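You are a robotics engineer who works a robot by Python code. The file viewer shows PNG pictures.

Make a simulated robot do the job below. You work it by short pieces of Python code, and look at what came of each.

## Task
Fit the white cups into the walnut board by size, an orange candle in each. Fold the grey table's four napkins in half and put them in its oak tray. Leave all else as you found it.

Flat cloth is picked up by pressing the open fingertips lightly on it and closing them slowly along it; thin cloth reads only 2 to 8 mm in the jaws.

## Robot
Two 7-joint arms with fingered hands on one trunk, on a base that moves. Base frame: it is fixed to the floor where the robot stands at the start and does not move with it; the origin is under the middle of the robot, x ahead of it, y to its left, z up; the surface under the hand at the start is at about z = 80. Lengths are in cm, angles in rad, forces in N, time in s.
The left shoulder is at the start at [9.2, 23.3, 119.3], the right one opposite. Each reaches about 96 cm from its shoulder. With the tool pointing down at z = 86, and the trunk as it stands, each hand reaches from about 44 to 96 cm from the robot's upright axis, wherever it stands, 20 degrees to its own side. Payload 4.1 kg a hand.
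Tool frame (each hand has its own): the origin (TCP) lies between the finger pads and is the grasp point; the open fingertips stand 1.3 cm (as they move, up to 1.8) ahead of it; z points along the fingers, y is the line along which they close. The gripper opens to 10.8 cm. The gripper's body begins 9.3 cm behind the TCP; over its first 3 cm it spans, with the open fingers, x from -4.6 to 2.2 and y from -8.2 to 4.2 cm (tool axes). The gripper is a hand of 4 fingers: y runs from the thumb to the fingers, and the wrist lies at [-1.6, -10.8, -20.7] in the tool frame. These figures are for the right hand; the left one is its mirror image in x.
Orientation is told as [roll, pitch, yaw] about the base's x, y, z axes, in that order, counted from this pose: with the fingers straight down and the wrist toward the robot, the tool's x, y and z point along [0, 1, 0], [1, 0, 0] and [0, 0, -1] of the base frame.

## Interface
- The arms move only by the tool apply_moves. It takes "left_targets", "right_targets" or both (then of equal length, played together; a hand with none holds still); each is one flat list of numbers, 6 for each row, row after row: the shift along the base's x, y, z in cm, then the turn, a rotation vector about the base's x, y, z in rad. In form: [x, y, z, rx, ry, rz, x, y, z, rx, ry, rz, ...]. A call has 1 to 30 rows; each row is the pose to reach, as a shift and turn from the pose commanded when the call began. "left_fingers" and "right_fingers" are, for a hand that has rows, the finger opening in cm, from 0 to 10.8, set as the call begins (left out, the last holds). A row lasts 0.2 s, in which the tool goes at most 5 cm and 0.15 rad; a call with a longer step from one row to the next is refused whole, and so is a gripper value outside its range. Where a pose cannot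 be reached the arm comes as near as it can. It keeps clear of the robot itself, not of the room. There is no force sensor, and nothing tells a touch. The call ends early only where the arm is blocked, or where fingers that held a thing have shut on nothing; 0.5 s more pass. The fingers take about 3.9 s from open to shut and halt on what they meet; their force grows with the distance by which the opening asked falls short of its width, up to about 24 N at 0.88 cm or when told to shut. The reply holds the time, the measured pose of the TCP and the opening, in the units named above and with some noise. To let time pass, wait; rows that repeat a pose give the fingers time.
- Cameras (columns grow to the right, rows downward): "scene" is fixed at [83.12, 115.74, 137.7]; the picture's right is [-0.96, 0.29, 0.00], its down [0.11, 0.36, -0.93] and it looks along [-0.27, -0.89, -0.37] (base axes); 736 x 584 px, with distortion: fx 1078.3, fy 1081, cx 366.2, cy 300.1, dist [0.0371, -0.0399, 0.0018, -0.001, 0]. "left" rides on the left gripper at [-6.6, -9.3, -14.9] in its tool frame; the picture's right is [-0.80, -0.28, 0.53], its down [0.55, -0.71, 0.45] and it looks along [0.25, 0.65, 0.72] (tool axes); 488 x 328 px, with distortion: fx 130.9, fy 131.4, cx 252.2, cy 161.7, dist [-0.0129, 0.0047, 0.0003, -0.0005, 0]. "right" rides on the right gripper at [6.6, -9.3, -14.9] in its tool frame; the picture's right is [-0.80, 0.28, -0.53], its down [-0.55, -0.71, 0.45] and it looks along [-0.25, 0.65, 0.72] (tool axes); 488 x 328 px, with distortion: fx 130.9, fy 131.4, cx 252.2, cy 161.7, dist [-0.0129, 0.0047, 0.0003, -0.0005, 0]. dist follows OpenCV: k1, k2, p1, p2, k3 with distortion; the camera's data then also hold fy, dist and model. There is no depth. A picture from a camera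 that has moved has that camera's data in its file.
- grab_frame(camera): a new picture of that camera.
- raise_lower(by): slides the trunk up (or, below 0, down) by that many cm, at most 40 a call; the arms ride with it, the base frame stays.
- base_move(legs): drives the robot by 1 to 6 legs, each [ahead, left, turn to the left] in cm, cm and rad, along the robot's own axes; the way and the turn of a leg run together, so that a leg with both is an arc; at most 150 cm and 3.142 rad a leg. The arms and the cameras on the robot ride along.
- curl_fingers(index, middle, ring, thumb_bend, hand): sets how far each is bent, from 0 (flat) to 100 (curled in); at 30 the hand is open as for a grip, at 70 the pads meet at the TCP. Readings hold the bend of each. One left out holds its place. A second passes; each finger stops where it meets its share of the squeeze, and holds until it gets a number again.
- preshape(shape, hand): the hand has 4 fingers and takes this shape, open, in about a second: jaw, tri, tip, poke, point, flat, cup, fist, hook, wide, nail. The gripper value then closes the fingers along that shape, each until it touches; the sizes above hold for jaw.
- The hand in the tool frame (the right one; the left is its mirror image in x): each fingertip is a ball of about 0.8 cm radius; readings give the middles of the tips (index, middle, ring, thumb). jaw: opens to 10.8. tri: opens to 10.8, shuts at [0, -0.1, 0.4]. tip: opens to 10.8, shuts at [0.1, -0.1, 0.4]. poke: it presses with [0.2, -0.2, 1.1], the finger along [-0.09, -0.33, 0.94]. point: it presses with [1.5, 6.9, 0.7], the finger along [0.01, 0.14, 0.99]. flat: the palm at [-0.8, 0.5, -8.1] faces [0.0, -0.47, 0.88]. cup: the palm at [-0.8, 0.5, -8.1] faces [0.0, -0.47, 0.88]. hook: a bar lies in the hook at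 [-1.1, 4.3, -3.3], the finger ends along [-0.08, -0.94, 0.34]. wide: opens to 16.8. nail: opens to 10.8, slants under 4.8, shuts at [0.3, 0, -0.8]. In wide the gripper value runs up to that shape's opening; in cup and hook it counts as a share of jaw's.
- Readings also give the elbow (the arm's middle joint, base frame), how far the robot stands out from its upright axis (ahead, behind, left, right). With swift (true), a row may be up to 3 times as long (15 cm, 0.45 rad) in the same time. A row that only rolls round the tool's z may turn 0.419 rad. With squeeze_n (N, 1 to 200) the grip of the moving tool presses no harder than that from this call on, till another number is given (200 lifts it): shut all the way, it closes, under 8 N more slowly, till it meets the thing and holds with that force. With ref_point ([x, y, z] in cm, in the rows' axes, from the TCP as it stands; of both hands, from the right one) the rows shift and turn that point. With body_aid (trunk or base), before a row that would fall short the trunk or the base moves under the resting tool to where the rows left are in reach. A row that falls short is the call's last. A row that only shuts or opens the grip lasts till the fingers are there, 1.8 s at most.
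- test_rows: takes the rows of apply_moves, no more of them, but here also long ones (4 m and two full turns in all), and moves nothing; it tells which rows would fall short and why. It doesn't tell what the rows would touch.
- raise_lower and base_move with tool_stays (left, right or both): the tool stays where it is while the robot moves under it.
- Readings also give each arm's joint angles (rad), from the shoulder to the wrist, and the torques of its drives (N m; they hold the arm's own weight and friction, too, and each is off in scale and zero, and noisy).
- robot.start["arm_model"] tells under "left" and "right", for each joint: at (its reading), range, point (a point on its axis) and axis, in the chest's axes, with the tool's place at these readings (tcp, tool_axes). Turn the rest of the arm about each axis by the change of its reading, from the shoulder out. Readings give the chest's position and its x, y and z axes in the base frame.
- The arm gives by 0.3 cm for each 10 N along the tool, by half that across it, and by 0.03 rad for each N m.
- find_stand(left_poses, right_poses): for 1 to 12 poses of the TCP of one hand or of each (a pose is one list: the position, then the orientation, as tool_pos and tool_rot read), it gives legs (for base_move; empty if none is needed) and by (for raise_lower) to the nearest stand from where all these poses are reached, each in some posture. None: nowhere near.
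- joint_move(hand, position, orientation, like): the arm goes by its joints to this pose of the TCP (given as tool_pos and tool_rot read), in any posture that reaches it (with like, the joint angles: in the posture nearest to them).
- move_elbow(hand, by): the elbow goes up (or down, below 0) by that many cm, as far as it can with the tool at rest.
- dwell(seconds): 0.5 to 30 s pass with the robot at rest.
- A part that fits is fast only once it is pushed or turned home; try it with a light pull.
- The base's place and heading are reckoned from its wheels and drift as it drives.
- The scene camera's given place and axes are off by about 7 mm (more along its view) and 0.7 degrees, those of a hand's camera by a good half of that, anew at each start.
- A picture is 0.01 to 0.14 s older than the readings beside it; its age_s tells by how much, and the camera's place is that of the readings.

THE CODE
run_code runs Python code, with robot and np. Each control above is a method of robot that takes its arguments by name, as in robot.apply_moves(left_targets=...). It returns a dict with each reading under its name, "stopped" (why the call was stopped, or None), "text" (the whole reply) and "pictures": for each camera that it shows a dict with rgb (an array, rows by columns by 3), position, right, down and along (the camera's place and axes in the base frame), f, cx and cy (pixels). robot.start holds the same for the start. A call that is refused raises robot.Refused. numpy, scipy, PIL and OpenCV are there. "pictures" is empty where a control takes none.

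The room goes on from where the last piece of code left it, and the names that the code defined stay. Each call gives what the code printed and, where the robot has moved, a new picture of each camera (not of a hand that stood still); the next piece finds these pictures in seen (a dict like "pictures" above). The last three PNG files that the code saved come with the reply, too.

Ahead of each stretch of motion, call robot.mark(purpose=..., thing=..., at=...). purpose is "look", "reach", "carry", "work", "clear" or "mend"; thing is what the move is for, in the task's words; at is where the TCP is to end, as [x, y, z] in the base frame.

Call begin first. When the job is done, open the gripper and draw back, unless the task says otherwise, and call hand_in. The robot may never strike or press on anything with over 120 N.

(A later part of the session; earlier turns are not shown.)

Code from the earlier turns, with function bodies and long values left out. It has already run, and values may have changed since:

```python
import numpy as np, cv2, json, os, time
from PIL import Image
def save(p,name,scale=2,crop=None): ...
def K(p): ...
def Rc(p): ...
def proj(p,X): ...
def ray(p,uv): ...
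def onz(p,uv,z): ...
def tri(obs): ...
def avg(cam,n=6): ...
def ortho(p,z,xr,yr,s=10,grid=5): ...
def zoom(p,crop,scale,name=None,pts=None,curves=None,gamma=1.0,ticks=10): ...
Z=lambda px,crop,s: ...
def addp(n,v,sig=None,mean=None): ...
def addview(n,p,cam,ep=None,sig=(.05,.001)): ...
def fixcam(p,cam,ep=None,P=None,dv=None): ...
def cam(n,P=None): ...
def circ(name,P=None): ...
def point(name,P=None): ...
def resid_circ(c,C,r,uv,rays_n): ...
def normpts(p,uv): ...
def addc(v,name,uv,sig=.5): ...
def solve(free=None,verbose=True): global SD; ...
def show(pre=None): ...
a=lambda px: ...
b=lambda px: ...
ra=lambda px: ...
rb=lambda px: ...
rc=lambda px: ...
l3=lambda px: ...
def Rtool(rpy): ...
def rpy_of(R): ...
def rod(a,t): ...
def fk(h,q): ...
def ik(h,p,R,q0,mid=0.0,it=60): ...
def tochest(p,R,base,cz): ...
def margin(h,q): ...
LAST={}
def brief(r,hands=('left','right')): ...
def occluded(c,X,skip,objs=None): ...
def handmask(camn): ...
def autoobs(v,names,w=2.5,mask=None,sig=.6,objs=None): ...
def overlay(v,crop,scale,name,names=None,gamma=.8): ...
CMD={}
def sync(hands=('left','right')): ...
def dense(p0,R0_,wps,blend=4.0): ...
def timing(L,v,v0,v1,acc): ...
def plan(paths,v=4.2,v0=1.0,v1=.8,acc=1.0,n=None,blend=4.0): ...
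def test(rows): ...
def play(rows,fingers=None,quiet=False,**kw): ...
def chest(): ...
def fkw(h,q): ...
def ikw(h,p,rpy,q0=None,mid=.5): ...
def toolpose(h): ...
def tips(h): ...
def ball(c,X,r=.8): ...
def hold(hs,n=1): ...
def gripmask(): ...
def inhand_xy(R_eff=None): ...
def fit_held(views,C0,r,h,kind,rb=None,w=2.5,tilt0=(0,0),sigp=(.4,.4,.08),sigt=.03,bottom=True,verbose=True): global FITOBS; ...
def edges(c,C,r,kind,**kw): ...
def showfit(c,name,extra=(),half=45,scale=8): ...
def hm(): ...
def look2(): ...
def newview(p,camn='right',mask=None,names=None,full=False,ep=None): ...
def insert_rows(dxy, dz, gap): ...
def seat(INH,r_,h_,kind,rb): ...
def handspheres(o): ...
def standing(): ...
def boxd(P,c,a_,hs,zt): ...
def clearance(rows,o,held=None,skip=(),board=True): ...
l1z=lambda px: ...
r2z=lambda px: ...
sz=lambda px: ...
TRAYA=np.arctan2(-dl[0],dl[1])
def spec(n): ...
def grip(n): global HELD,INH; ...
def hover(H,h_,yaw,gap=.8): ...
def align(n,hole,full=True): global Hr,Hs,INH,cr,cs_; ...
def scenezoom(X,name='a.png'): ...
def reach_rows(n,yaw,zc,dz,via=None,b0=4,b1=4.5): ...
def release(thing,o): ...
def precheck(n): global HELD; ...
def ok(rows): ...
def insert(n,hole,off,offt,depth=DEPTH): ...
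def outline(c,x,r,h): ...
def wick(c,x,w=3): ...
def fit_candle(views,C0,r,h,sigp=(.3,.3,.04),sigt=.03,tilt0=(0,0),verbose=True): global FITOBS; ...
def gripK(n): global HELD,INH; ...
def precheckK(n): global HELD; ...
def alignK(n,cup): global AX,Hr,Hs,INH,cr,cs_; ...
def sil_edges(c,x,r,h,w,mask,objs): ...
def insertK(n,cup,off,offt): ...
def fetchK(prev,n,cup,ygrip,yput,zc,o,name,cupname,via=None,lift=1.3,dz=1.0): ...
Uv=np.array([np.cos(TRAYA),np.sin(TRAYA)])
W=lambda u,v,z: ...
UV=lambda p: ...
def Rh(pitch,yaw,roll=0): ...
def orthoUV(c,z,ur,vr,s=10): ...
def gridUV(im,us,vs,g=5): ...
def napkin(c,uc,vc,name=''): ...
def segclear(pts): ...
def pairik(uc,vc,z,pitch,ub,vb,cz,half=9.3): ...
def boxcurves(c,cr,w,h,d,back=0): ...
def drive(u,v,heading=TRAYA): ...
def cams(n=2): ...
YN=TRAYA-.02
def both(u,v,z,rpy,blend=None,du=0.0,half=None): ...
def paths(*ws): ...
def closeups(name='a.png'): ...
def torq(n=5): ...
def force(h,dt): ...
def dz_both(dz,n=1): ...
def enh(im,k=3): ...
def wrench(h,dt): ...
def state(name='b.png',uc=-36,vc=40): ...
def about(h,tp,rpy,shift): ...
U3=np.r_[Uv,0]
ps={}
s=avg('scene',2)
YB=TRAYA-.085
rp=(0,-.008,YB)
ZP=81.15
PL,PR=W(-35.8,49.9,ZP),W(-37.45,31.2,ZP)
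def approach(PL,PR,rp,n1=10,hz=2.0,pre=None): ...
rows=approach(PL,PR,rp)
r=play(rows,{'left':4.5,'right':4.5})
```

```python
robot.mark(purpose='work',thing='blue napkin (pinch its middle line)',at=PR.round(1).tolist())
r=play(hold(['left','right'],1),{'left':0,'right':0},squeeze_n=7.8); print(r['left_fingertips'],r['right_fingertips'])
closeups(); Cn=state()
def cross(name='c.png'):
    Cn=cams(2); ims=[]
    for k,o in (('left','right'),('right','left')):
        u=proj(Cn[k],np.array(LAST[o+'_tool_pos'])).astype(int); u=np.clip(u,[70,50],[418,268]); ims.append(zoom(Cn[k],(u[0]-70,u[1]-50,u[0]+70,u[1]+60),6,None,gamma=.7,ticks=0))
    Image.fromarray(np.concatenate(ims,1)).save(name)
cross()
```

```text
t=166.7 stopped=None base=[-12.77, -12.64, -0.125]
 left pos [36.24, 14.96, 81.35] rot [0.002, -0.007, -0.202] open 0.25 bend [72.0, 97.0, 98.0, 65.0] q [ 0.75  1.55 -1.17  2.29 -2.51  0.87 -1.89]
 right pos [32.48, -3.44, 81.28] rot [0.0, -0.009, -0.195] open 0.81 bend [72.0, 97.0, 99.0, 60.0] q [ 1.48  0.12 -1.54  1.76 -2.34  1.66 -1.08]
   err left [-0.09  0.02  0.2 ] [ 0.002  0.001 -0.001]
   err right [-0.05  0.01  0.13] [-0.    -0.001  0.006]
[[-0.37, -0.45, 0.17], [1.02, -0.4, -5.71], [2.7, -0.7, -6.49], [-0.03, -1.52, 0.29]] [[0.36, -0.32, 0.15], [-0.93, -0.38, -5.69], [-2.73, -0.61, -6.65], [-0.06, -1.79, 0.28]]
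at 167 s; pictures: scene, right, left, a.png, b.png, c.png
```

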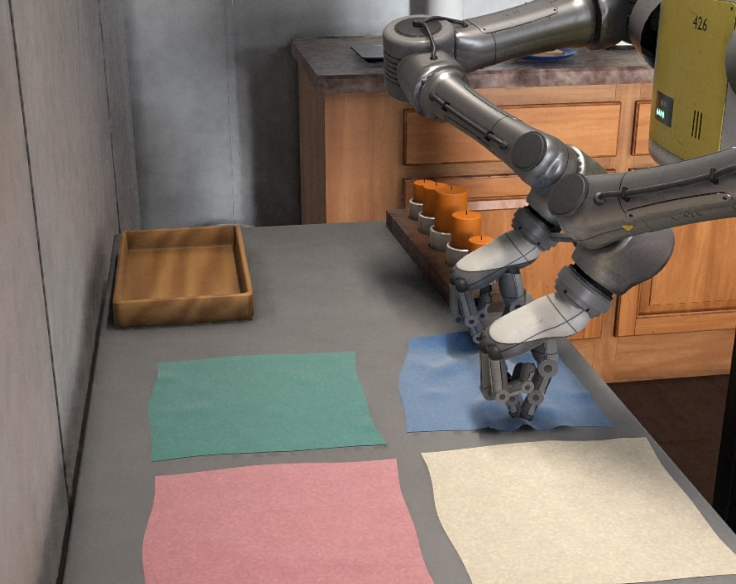

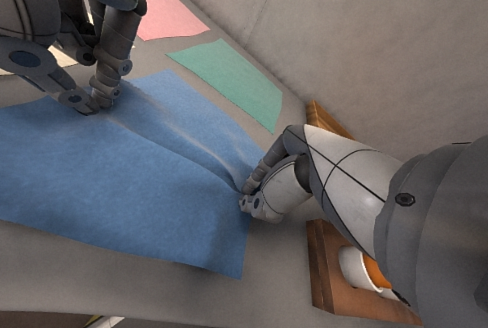

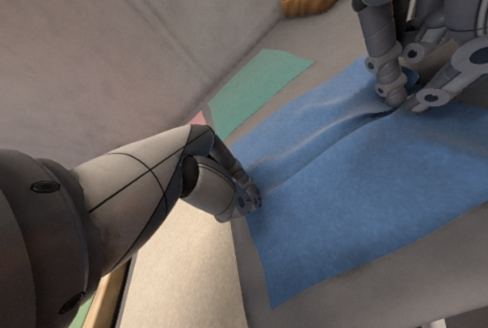

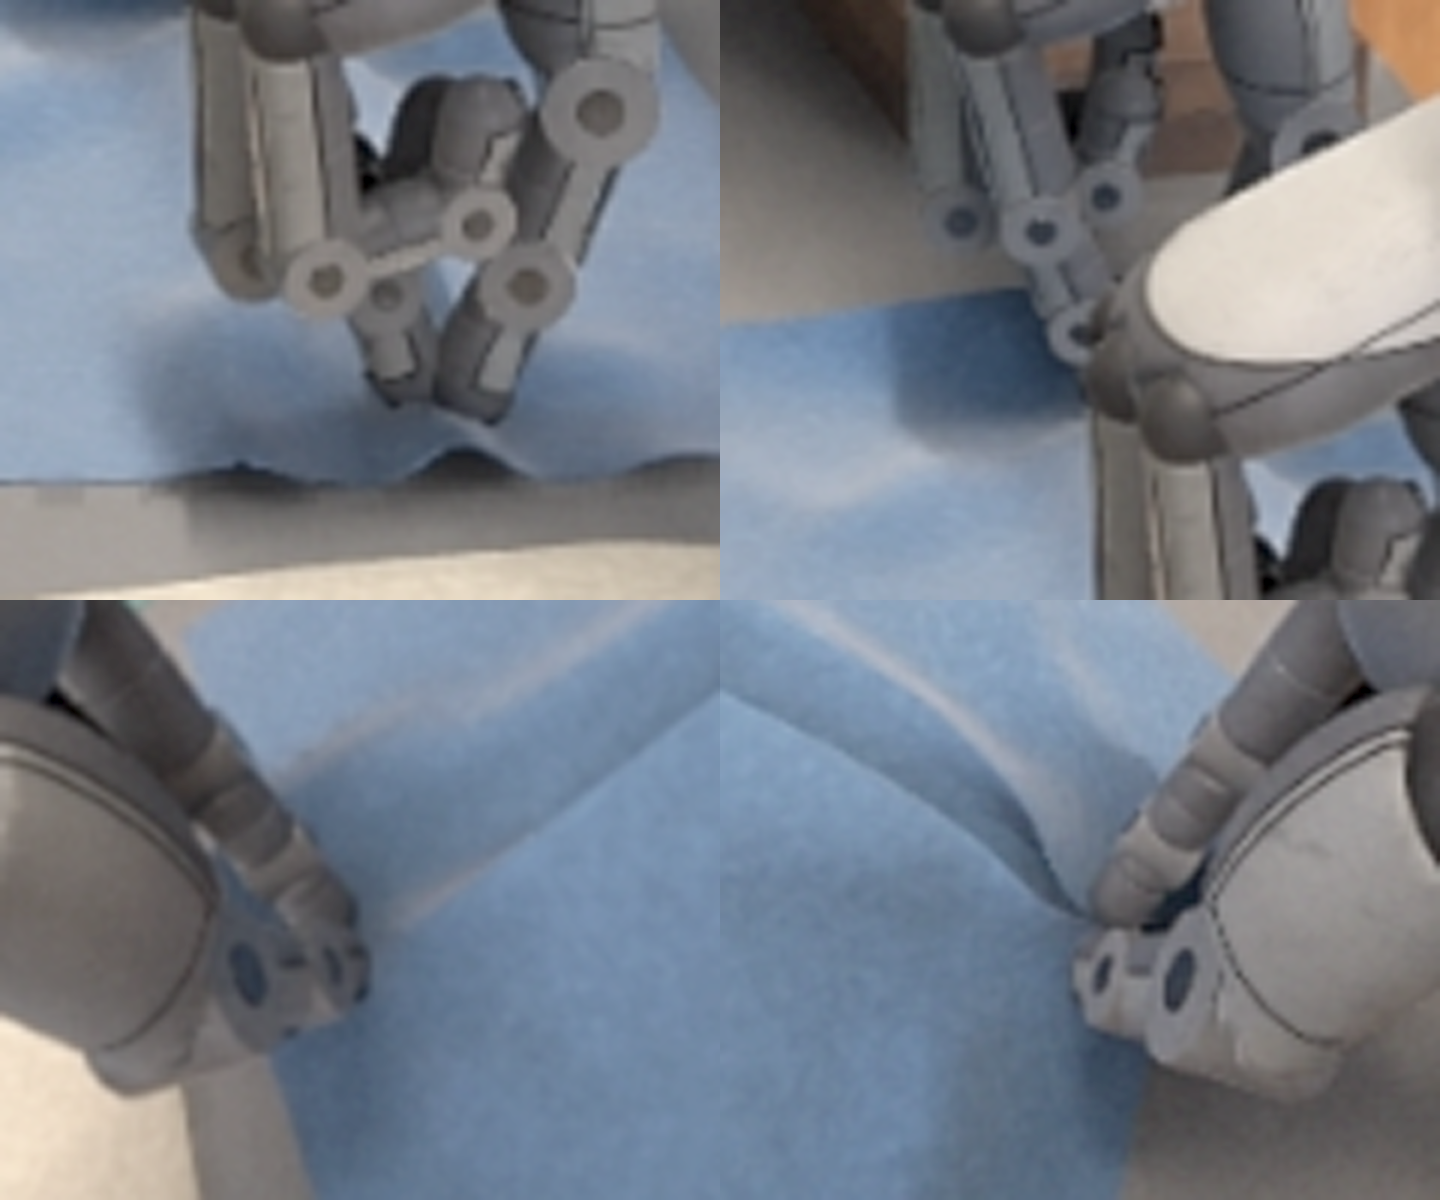

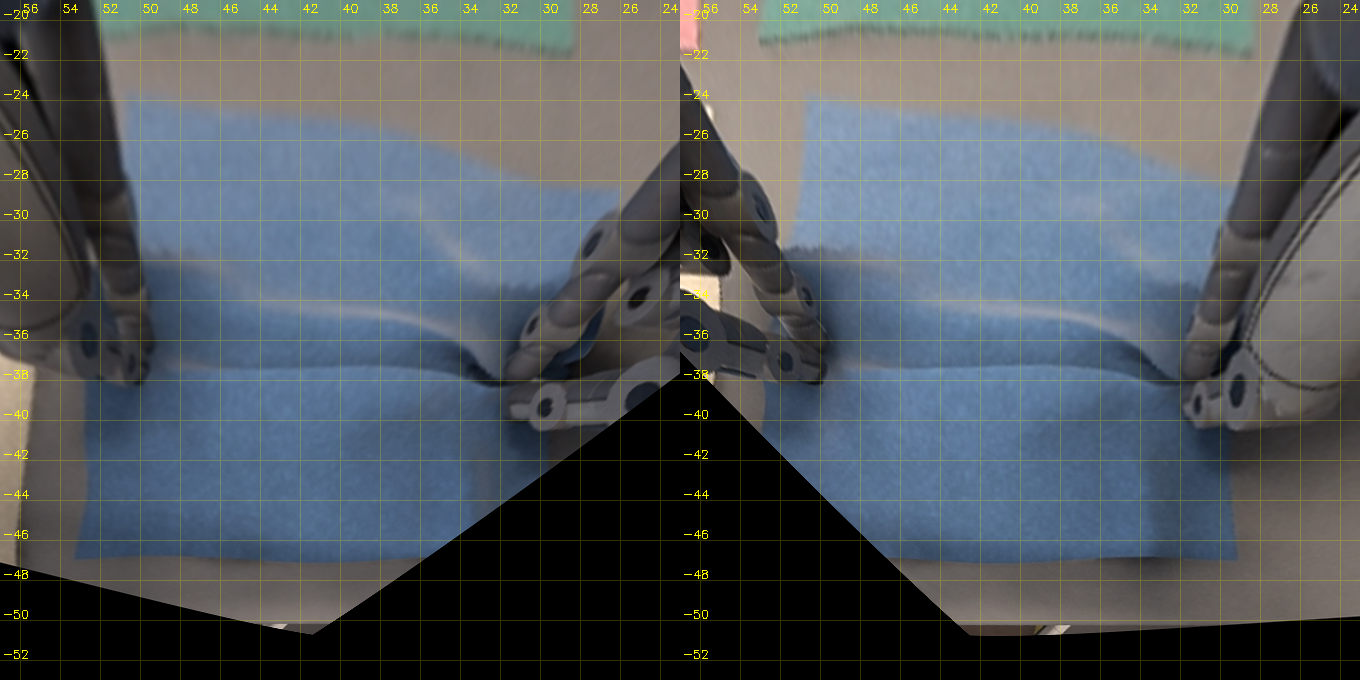

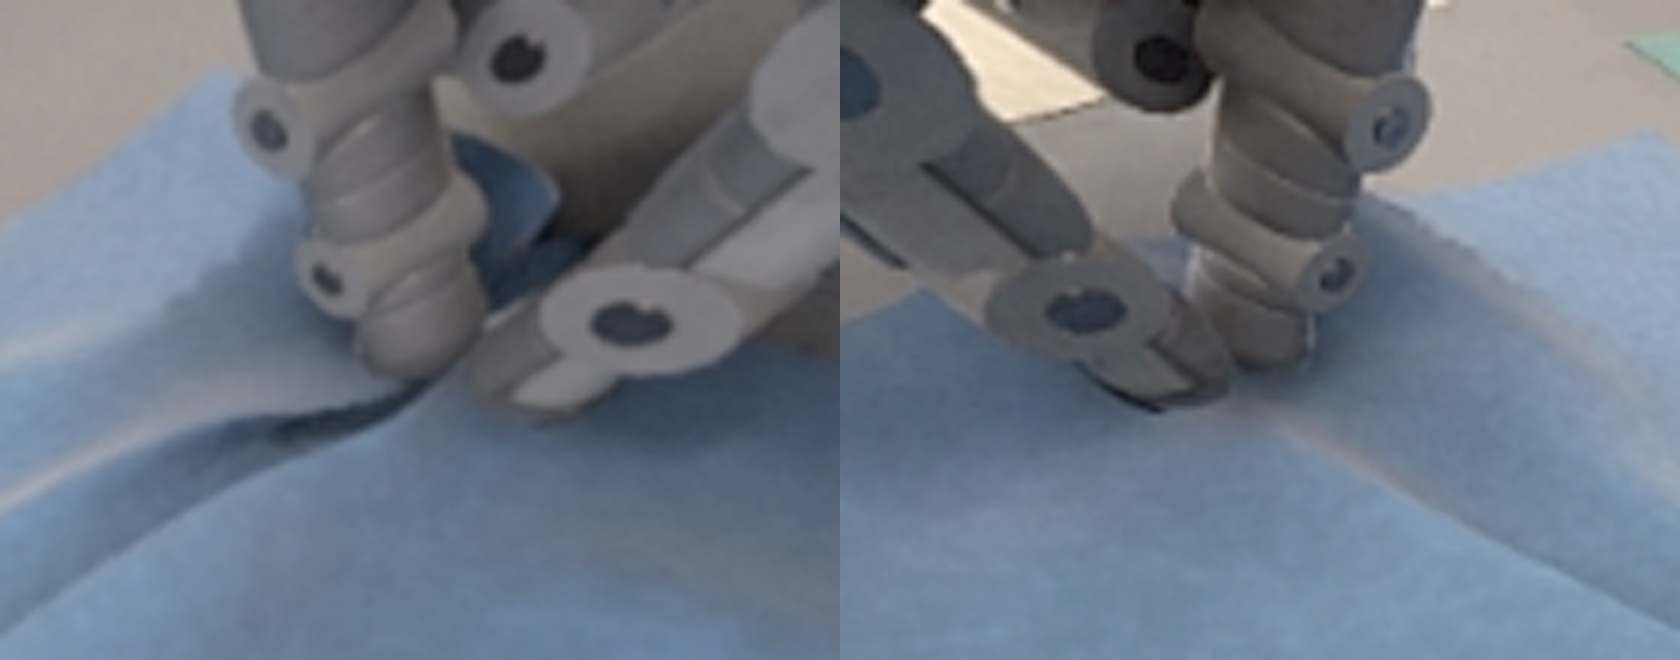

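```python
robot.mark(purpose='mend',thing='blue napkin (left pinch missed)',at=(PR+[0,0,2.5]).round(1).tolist())
x=np.zeros((9,6)); x[:,2]=[.15,.3,.6,1.1,1.7,2.2,2.5,2.5,2.5]
r=play({'right':x.copy()},{'right':0},squeeze_n=12); print(r['right_fingertips'])
x=np.zeros((3,6)); x[:,2]=[.5,1.4,2.0]
r=play({'left':x})
r=play(hold('left',1),{'left':5.2}); print(r['left_fingertips'])
closeups(); Cn=state(); cross()
```

```text
t=169.0 stopped=None base=[-12.77, -12.64, -0.125]
 right pos [32.48, -3.46, 83.68] rot [0.0, -0.01, -0.197] open 0.08 bend [72.0, 100.0, 100.0, 61.0] q [ 1.52  0.13 -1.51  1.79 -2.3   1.68 -1.08]
   err right [-0.05 -0.01  0.03] [-0.    -0.002  0.004]
[[0.36, -0.32, 0.15], [-0.97, -0.25, -6.29], [-2.69, -0.46, -7.12], [-0.13, -1.82, 0.32]]
t=170.1 stopped=None base=[-12.76, -12.64, -0.125]
 left pos [36.32, 14.97, 83.14] rot [0.002, -0.009, -0.201] open 0.0 bend [70.0, 100.0, 100.0, 70.0] q [ 0.78  1.58 -1.15  2.31 -2.46  0.88 -1.9 ]
   err left [-0.01  0.03 -0.01] [ 0.002 -0.001 -0.   ]
t=171.6 stopped=None base=[-12.77, -12.64, -0.125]
 left pos [36.32, 14.97, 83.13] rot [0.002, -0.011, -0.201] open 5.28 bend [50.0, 93.0, 95.0, 48.0] q [ 0.78  1.58 -1.15  2.31 -2.46  0.88 -1.9 ]
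   err left [-0.01  0.03 -0.02] [ 0.001 -0.003 -0.   ]
[[-0.08, 3.43, 0.38], [0.96, -0.42, -5.07], [2.72, -0.73, -6.0], [0.37, -3.42, 0.36]]
at 172 s; pictures: scene, right, left, a.png, b.png, c.png
```

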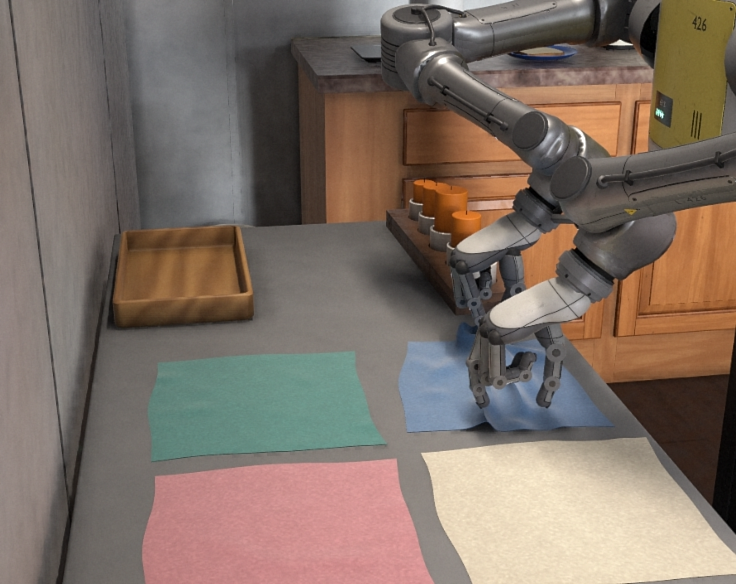

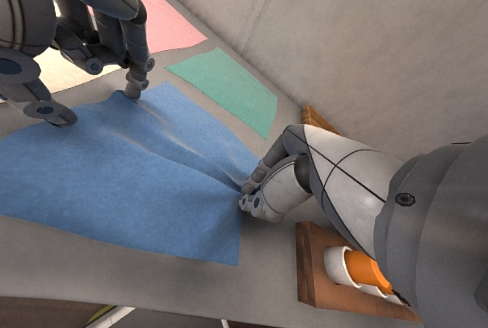

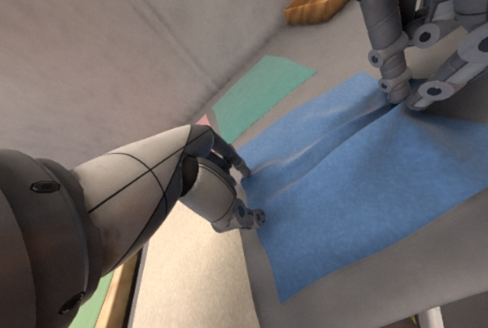

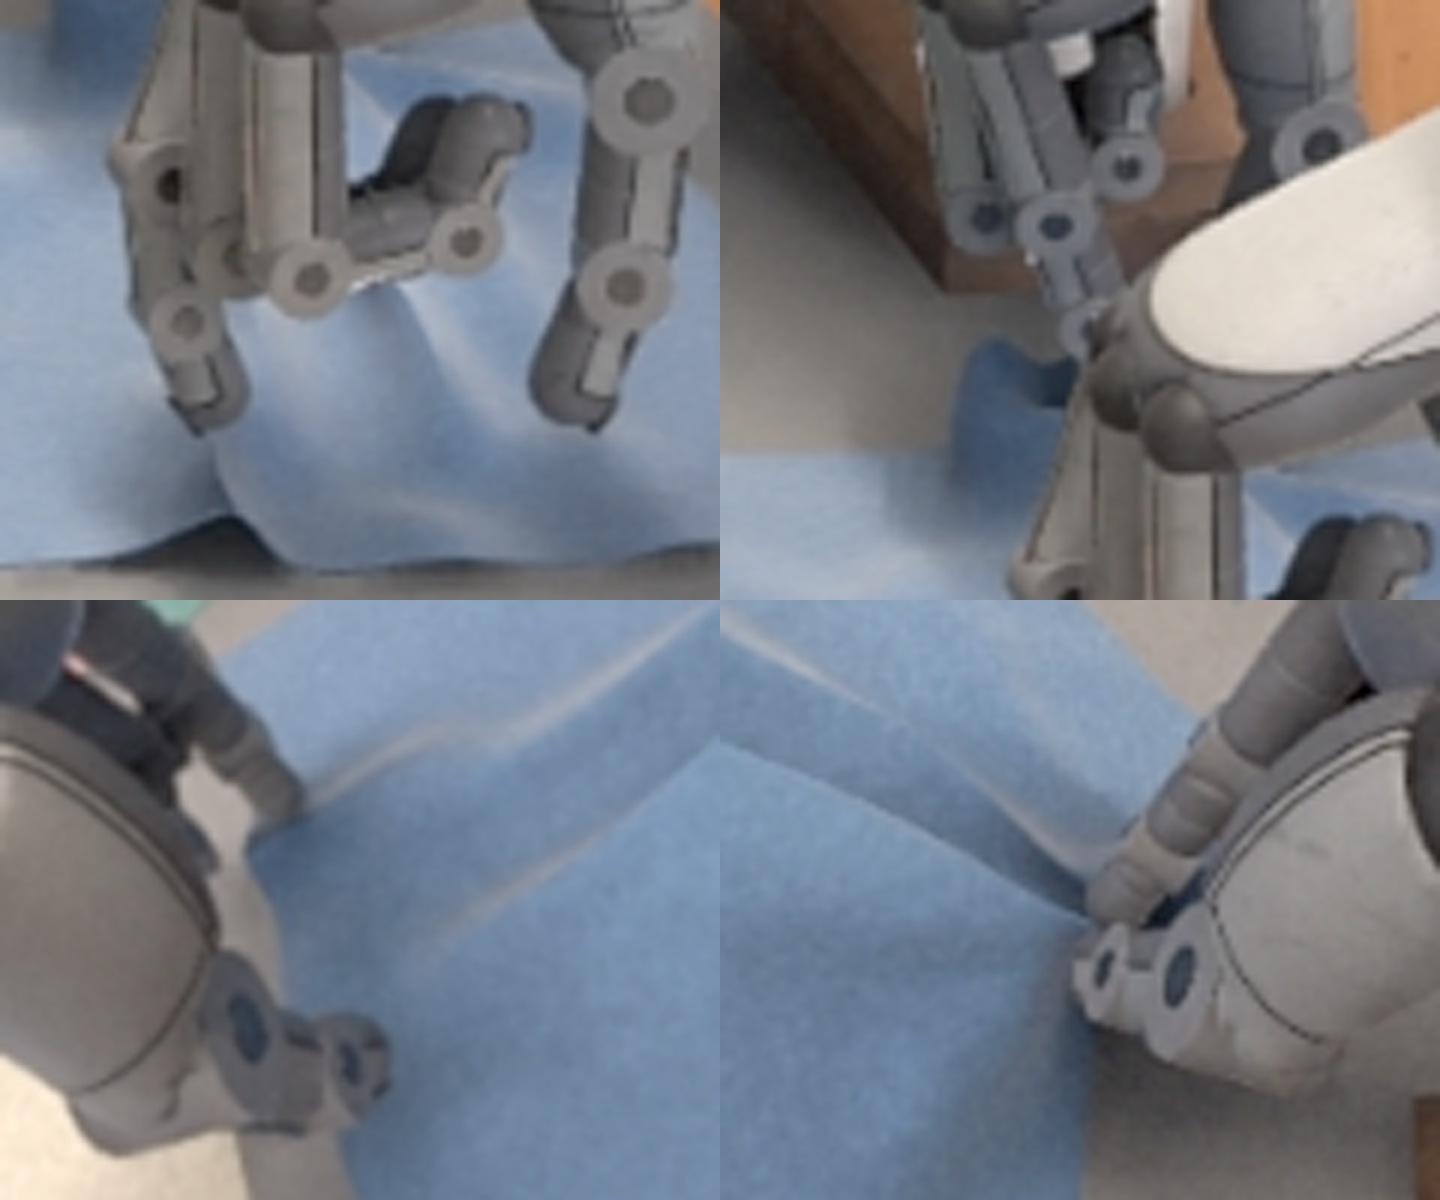

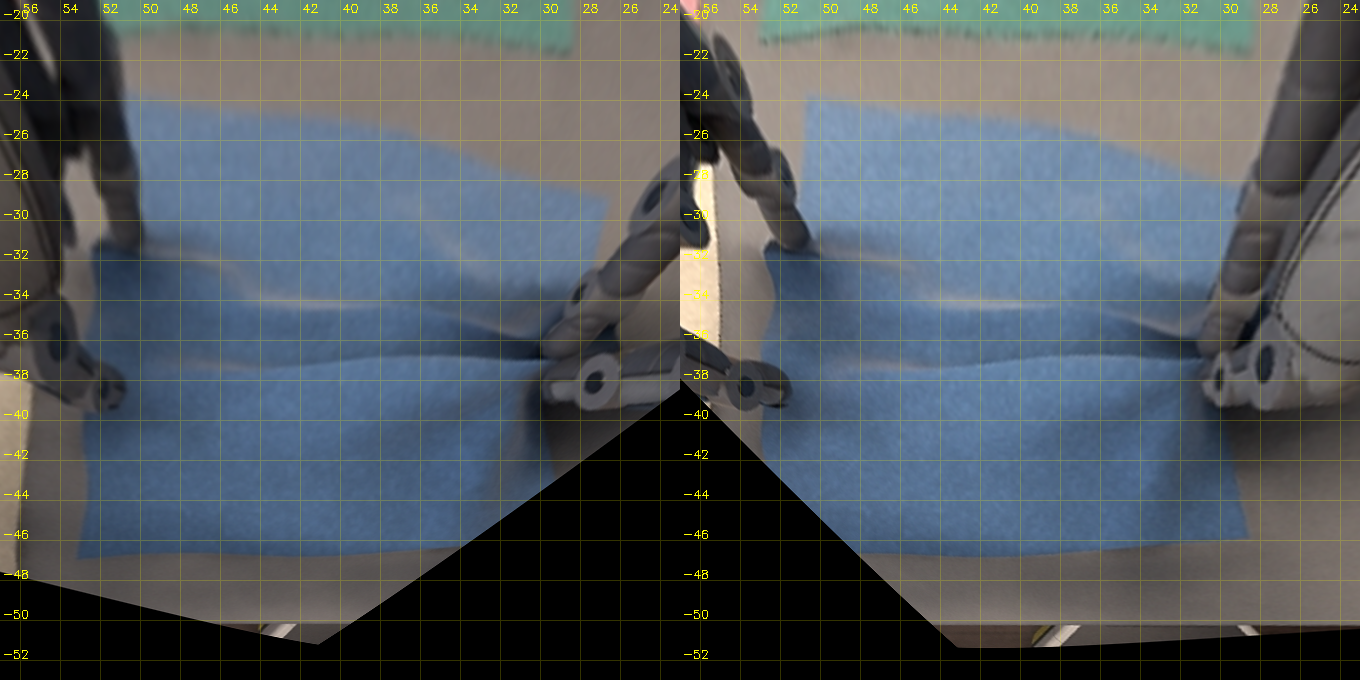

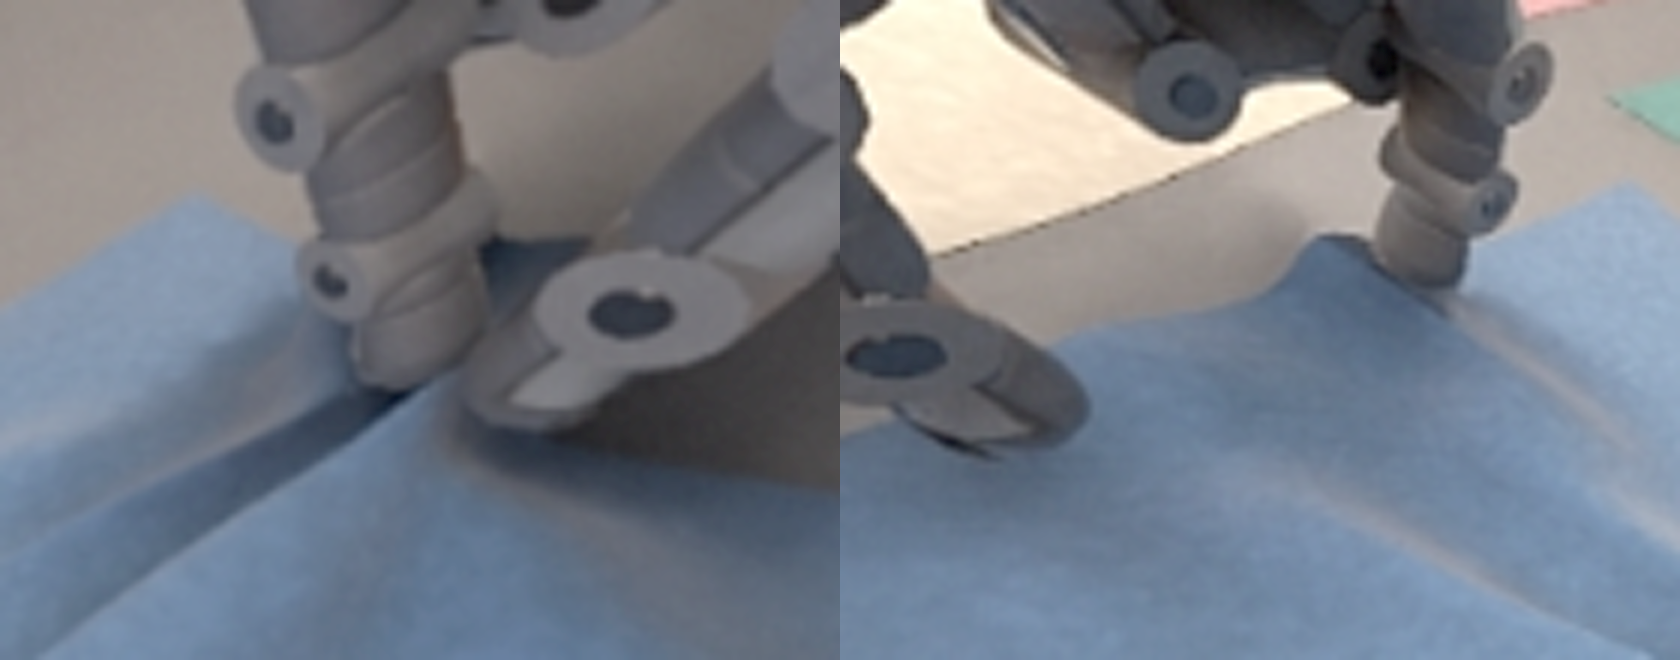

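```python
robot.mark(purpose='mend',thing='blue napkin (pinched off its middle: smooth it flat)',at=W(-37.4,31.2,80.9).round(1).tolist())
rp=(0,-.004,YB); ZP=80.9
PL,PR=W(-35.35,49.8,ZP),W(-37.4,31.1,ZP)
rows=approach(PL,PR,rp,n1=9,hz=2.8); ok(rows)
r=play(rows,{'left':9.0,'right':5.6},squeeze_n=200); print(r['left_fingertips'],r['right_fingertips']); Cn=state('a.png')
r=play(hold(['left','right'],1),{'left':10.8,'right':10.8}); print(r['left_fingertips'],r['right_fingertips'])
Cn=state(); cross()
```

```text
14 rows: every row is in reach
t=175.9 stopped=None base=[-12.77, -12.64, -0.125]
 left pos [36.87, 14.76, 81.37] rot [0.004, -0.005, -0.201] open 9.24 bend [40.0, 95.0, 97.0, 36.0] q [ 0.76  1.54 -1.16  2.27 -2.49  0.87 -1.9 ]
 right pos [32.57, -3.56, 81.27] rot [0.0, 0.0, -0.197] open 5.49 bend [49.0, 93.0, 95.0, 51.0] q [ 1.48  0.12 -1.53  1.76 -2.34  1.66 -1.09]
   err left [ 0.11 -0.03  0.47] [ 0.004 -0.002 -0.   ]
   err right [-0.   -0.01  0.37] [0.001 0.004 0.004]
[[0.02, 4.59, 0.67], [1.02, -0.4, -5.39], [2.69, -0.82, -6.37], [0.46, -4.49, 0.38]] [[0.09, 3.66, 0.47], [-0.92, -0.45, -5.1], [-2.71, -0.76, -5.96], [-0.45, -3.68, 0.29]]
t=178.3 stopped=None base=[-12.77, -12.64, -0.125]
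 left pos [36.72, 14.79, 81.06] rot [0.002, -0.005, -0.202] open 10.29 bend [31.0, 93.0, 95.0, 27.0] q [ 0.75  1.54 -1.16  2.28 -2.5   0.87 -1.9 ]
 right pos [32.55, -3.56, 81.03] rot [-0.002, 0.0, -0.196] open 10.41 bend [30.0, 93.0, 95.0, 33.0] q [ 1.47  0.12 -1.54  1.76 -2.34  1.66 -1.09]
   err left [-0.04  0.    0.16] [ 0.002 -0.001 -0.001]
   err right [-0.02 -0.01  0.13] [-0.001  0.004  0.005]
[[-0.07, 5.97, 0.25], [0.9, -0.43, -5.1], [2.69, -0.67, -5.96], [0.82, -6.4, 0.11]] [[-0.07, 6.05, 0.28], [-0.92, -0.45, -5.1], [-2.71, -0.76, -5.96], [-0.81, -6.21, 0.08]]
at 178 s; pictures: scene, right, left, a.png, b.png, c.png
```

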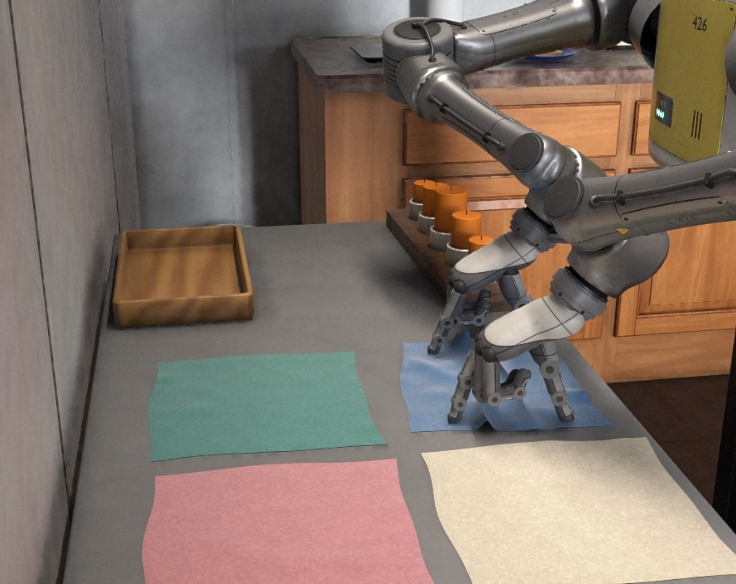

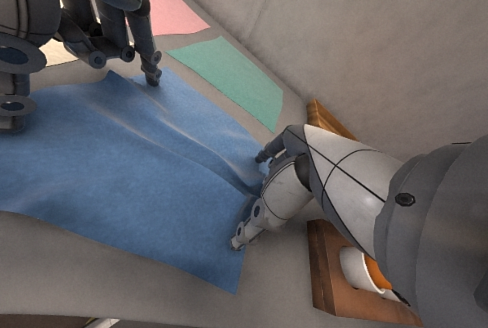

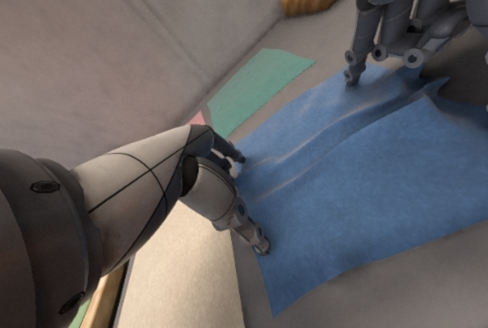

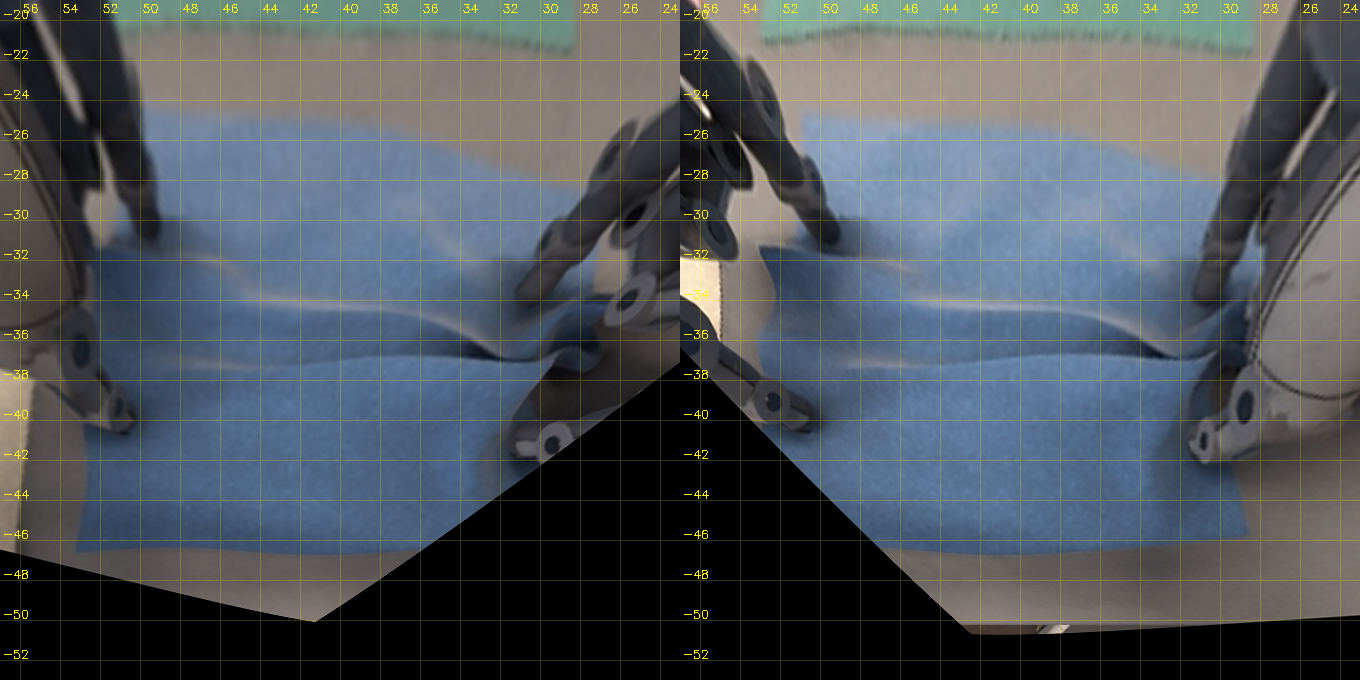

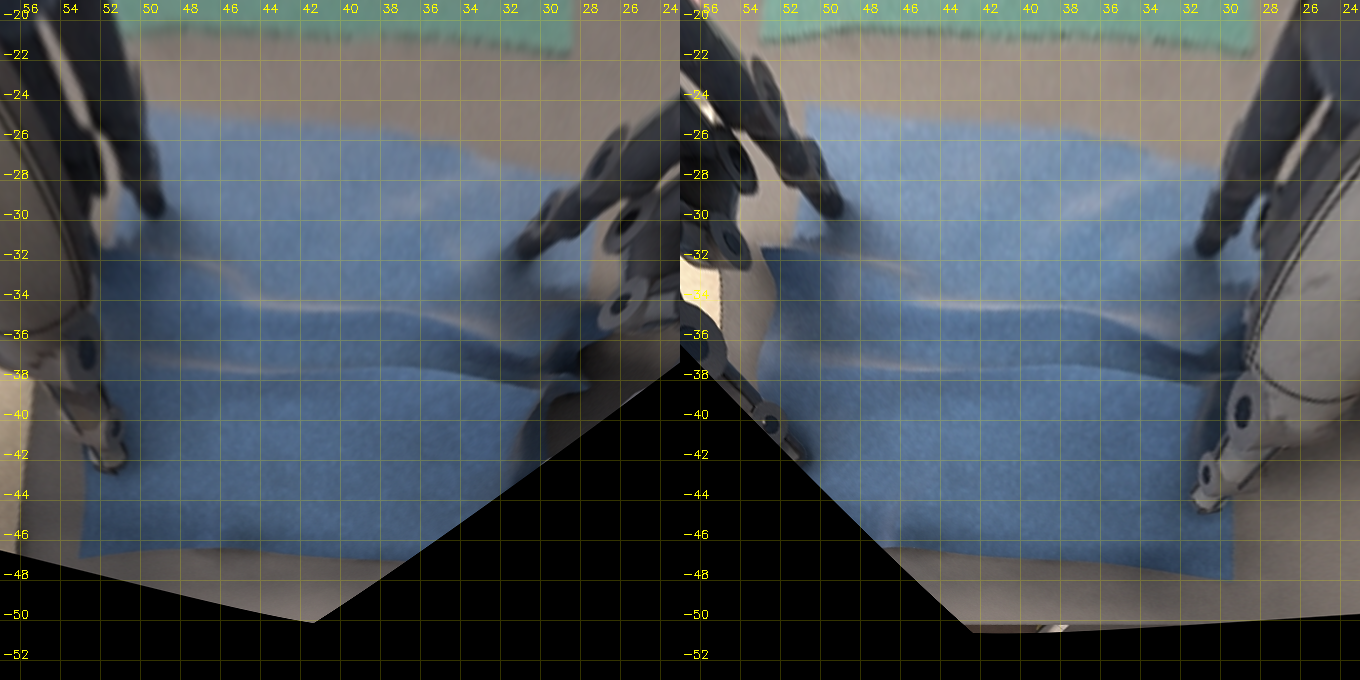

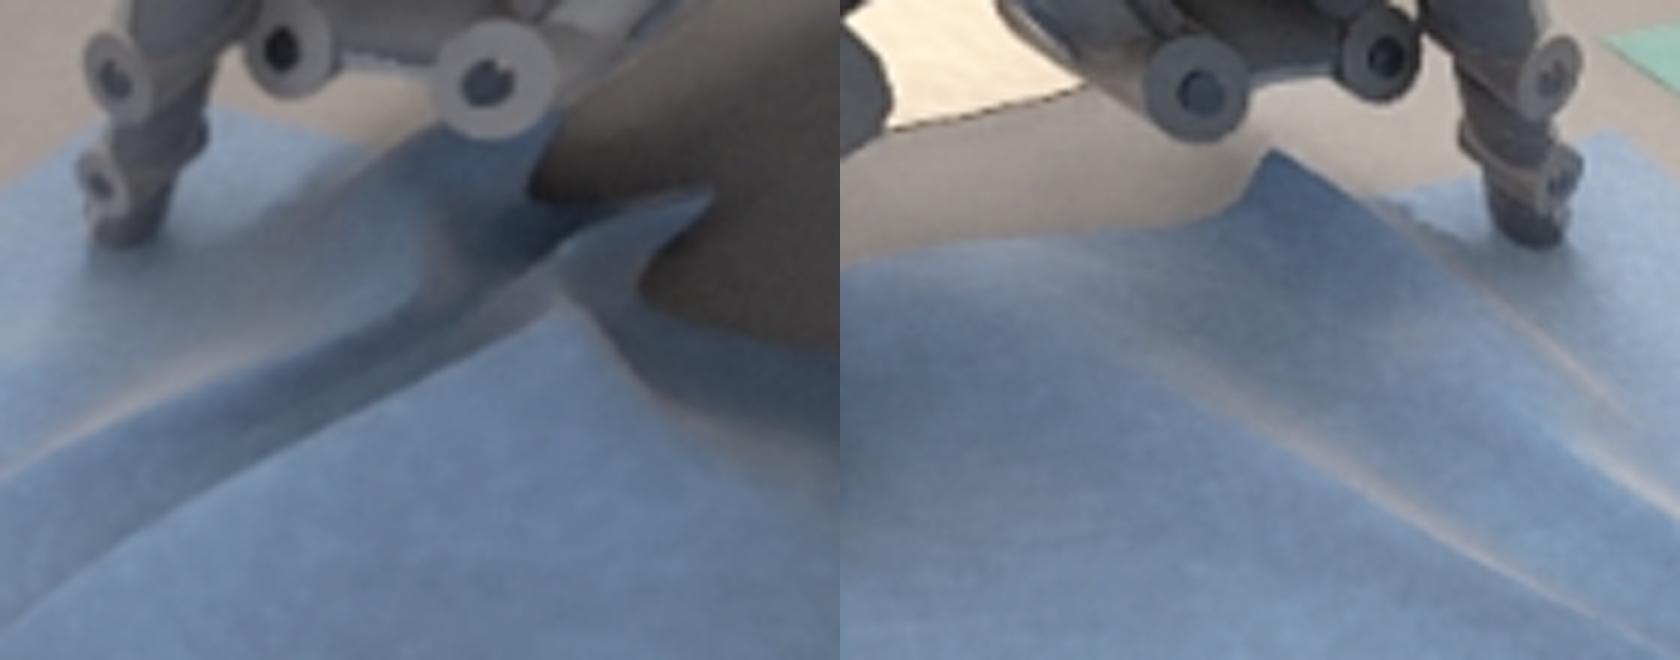

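```python
Cn=cams(4); s=avg('scene',4); cs_=fixcam(s,'scene')
zoom(cs_,(395,325,625,440),6,'a.png',gamma=.8,ticks=10)
zoom(Cn['right'],(0,50,300,300),5,'b.png',gamma=.7,ticks=10)
zoom(Cn['left'],(220,40,488,328),5,'c.png',gamma=.7,ticks=10);
```

```text
at 178 s; pictures: a.png, b.png, c.png
```

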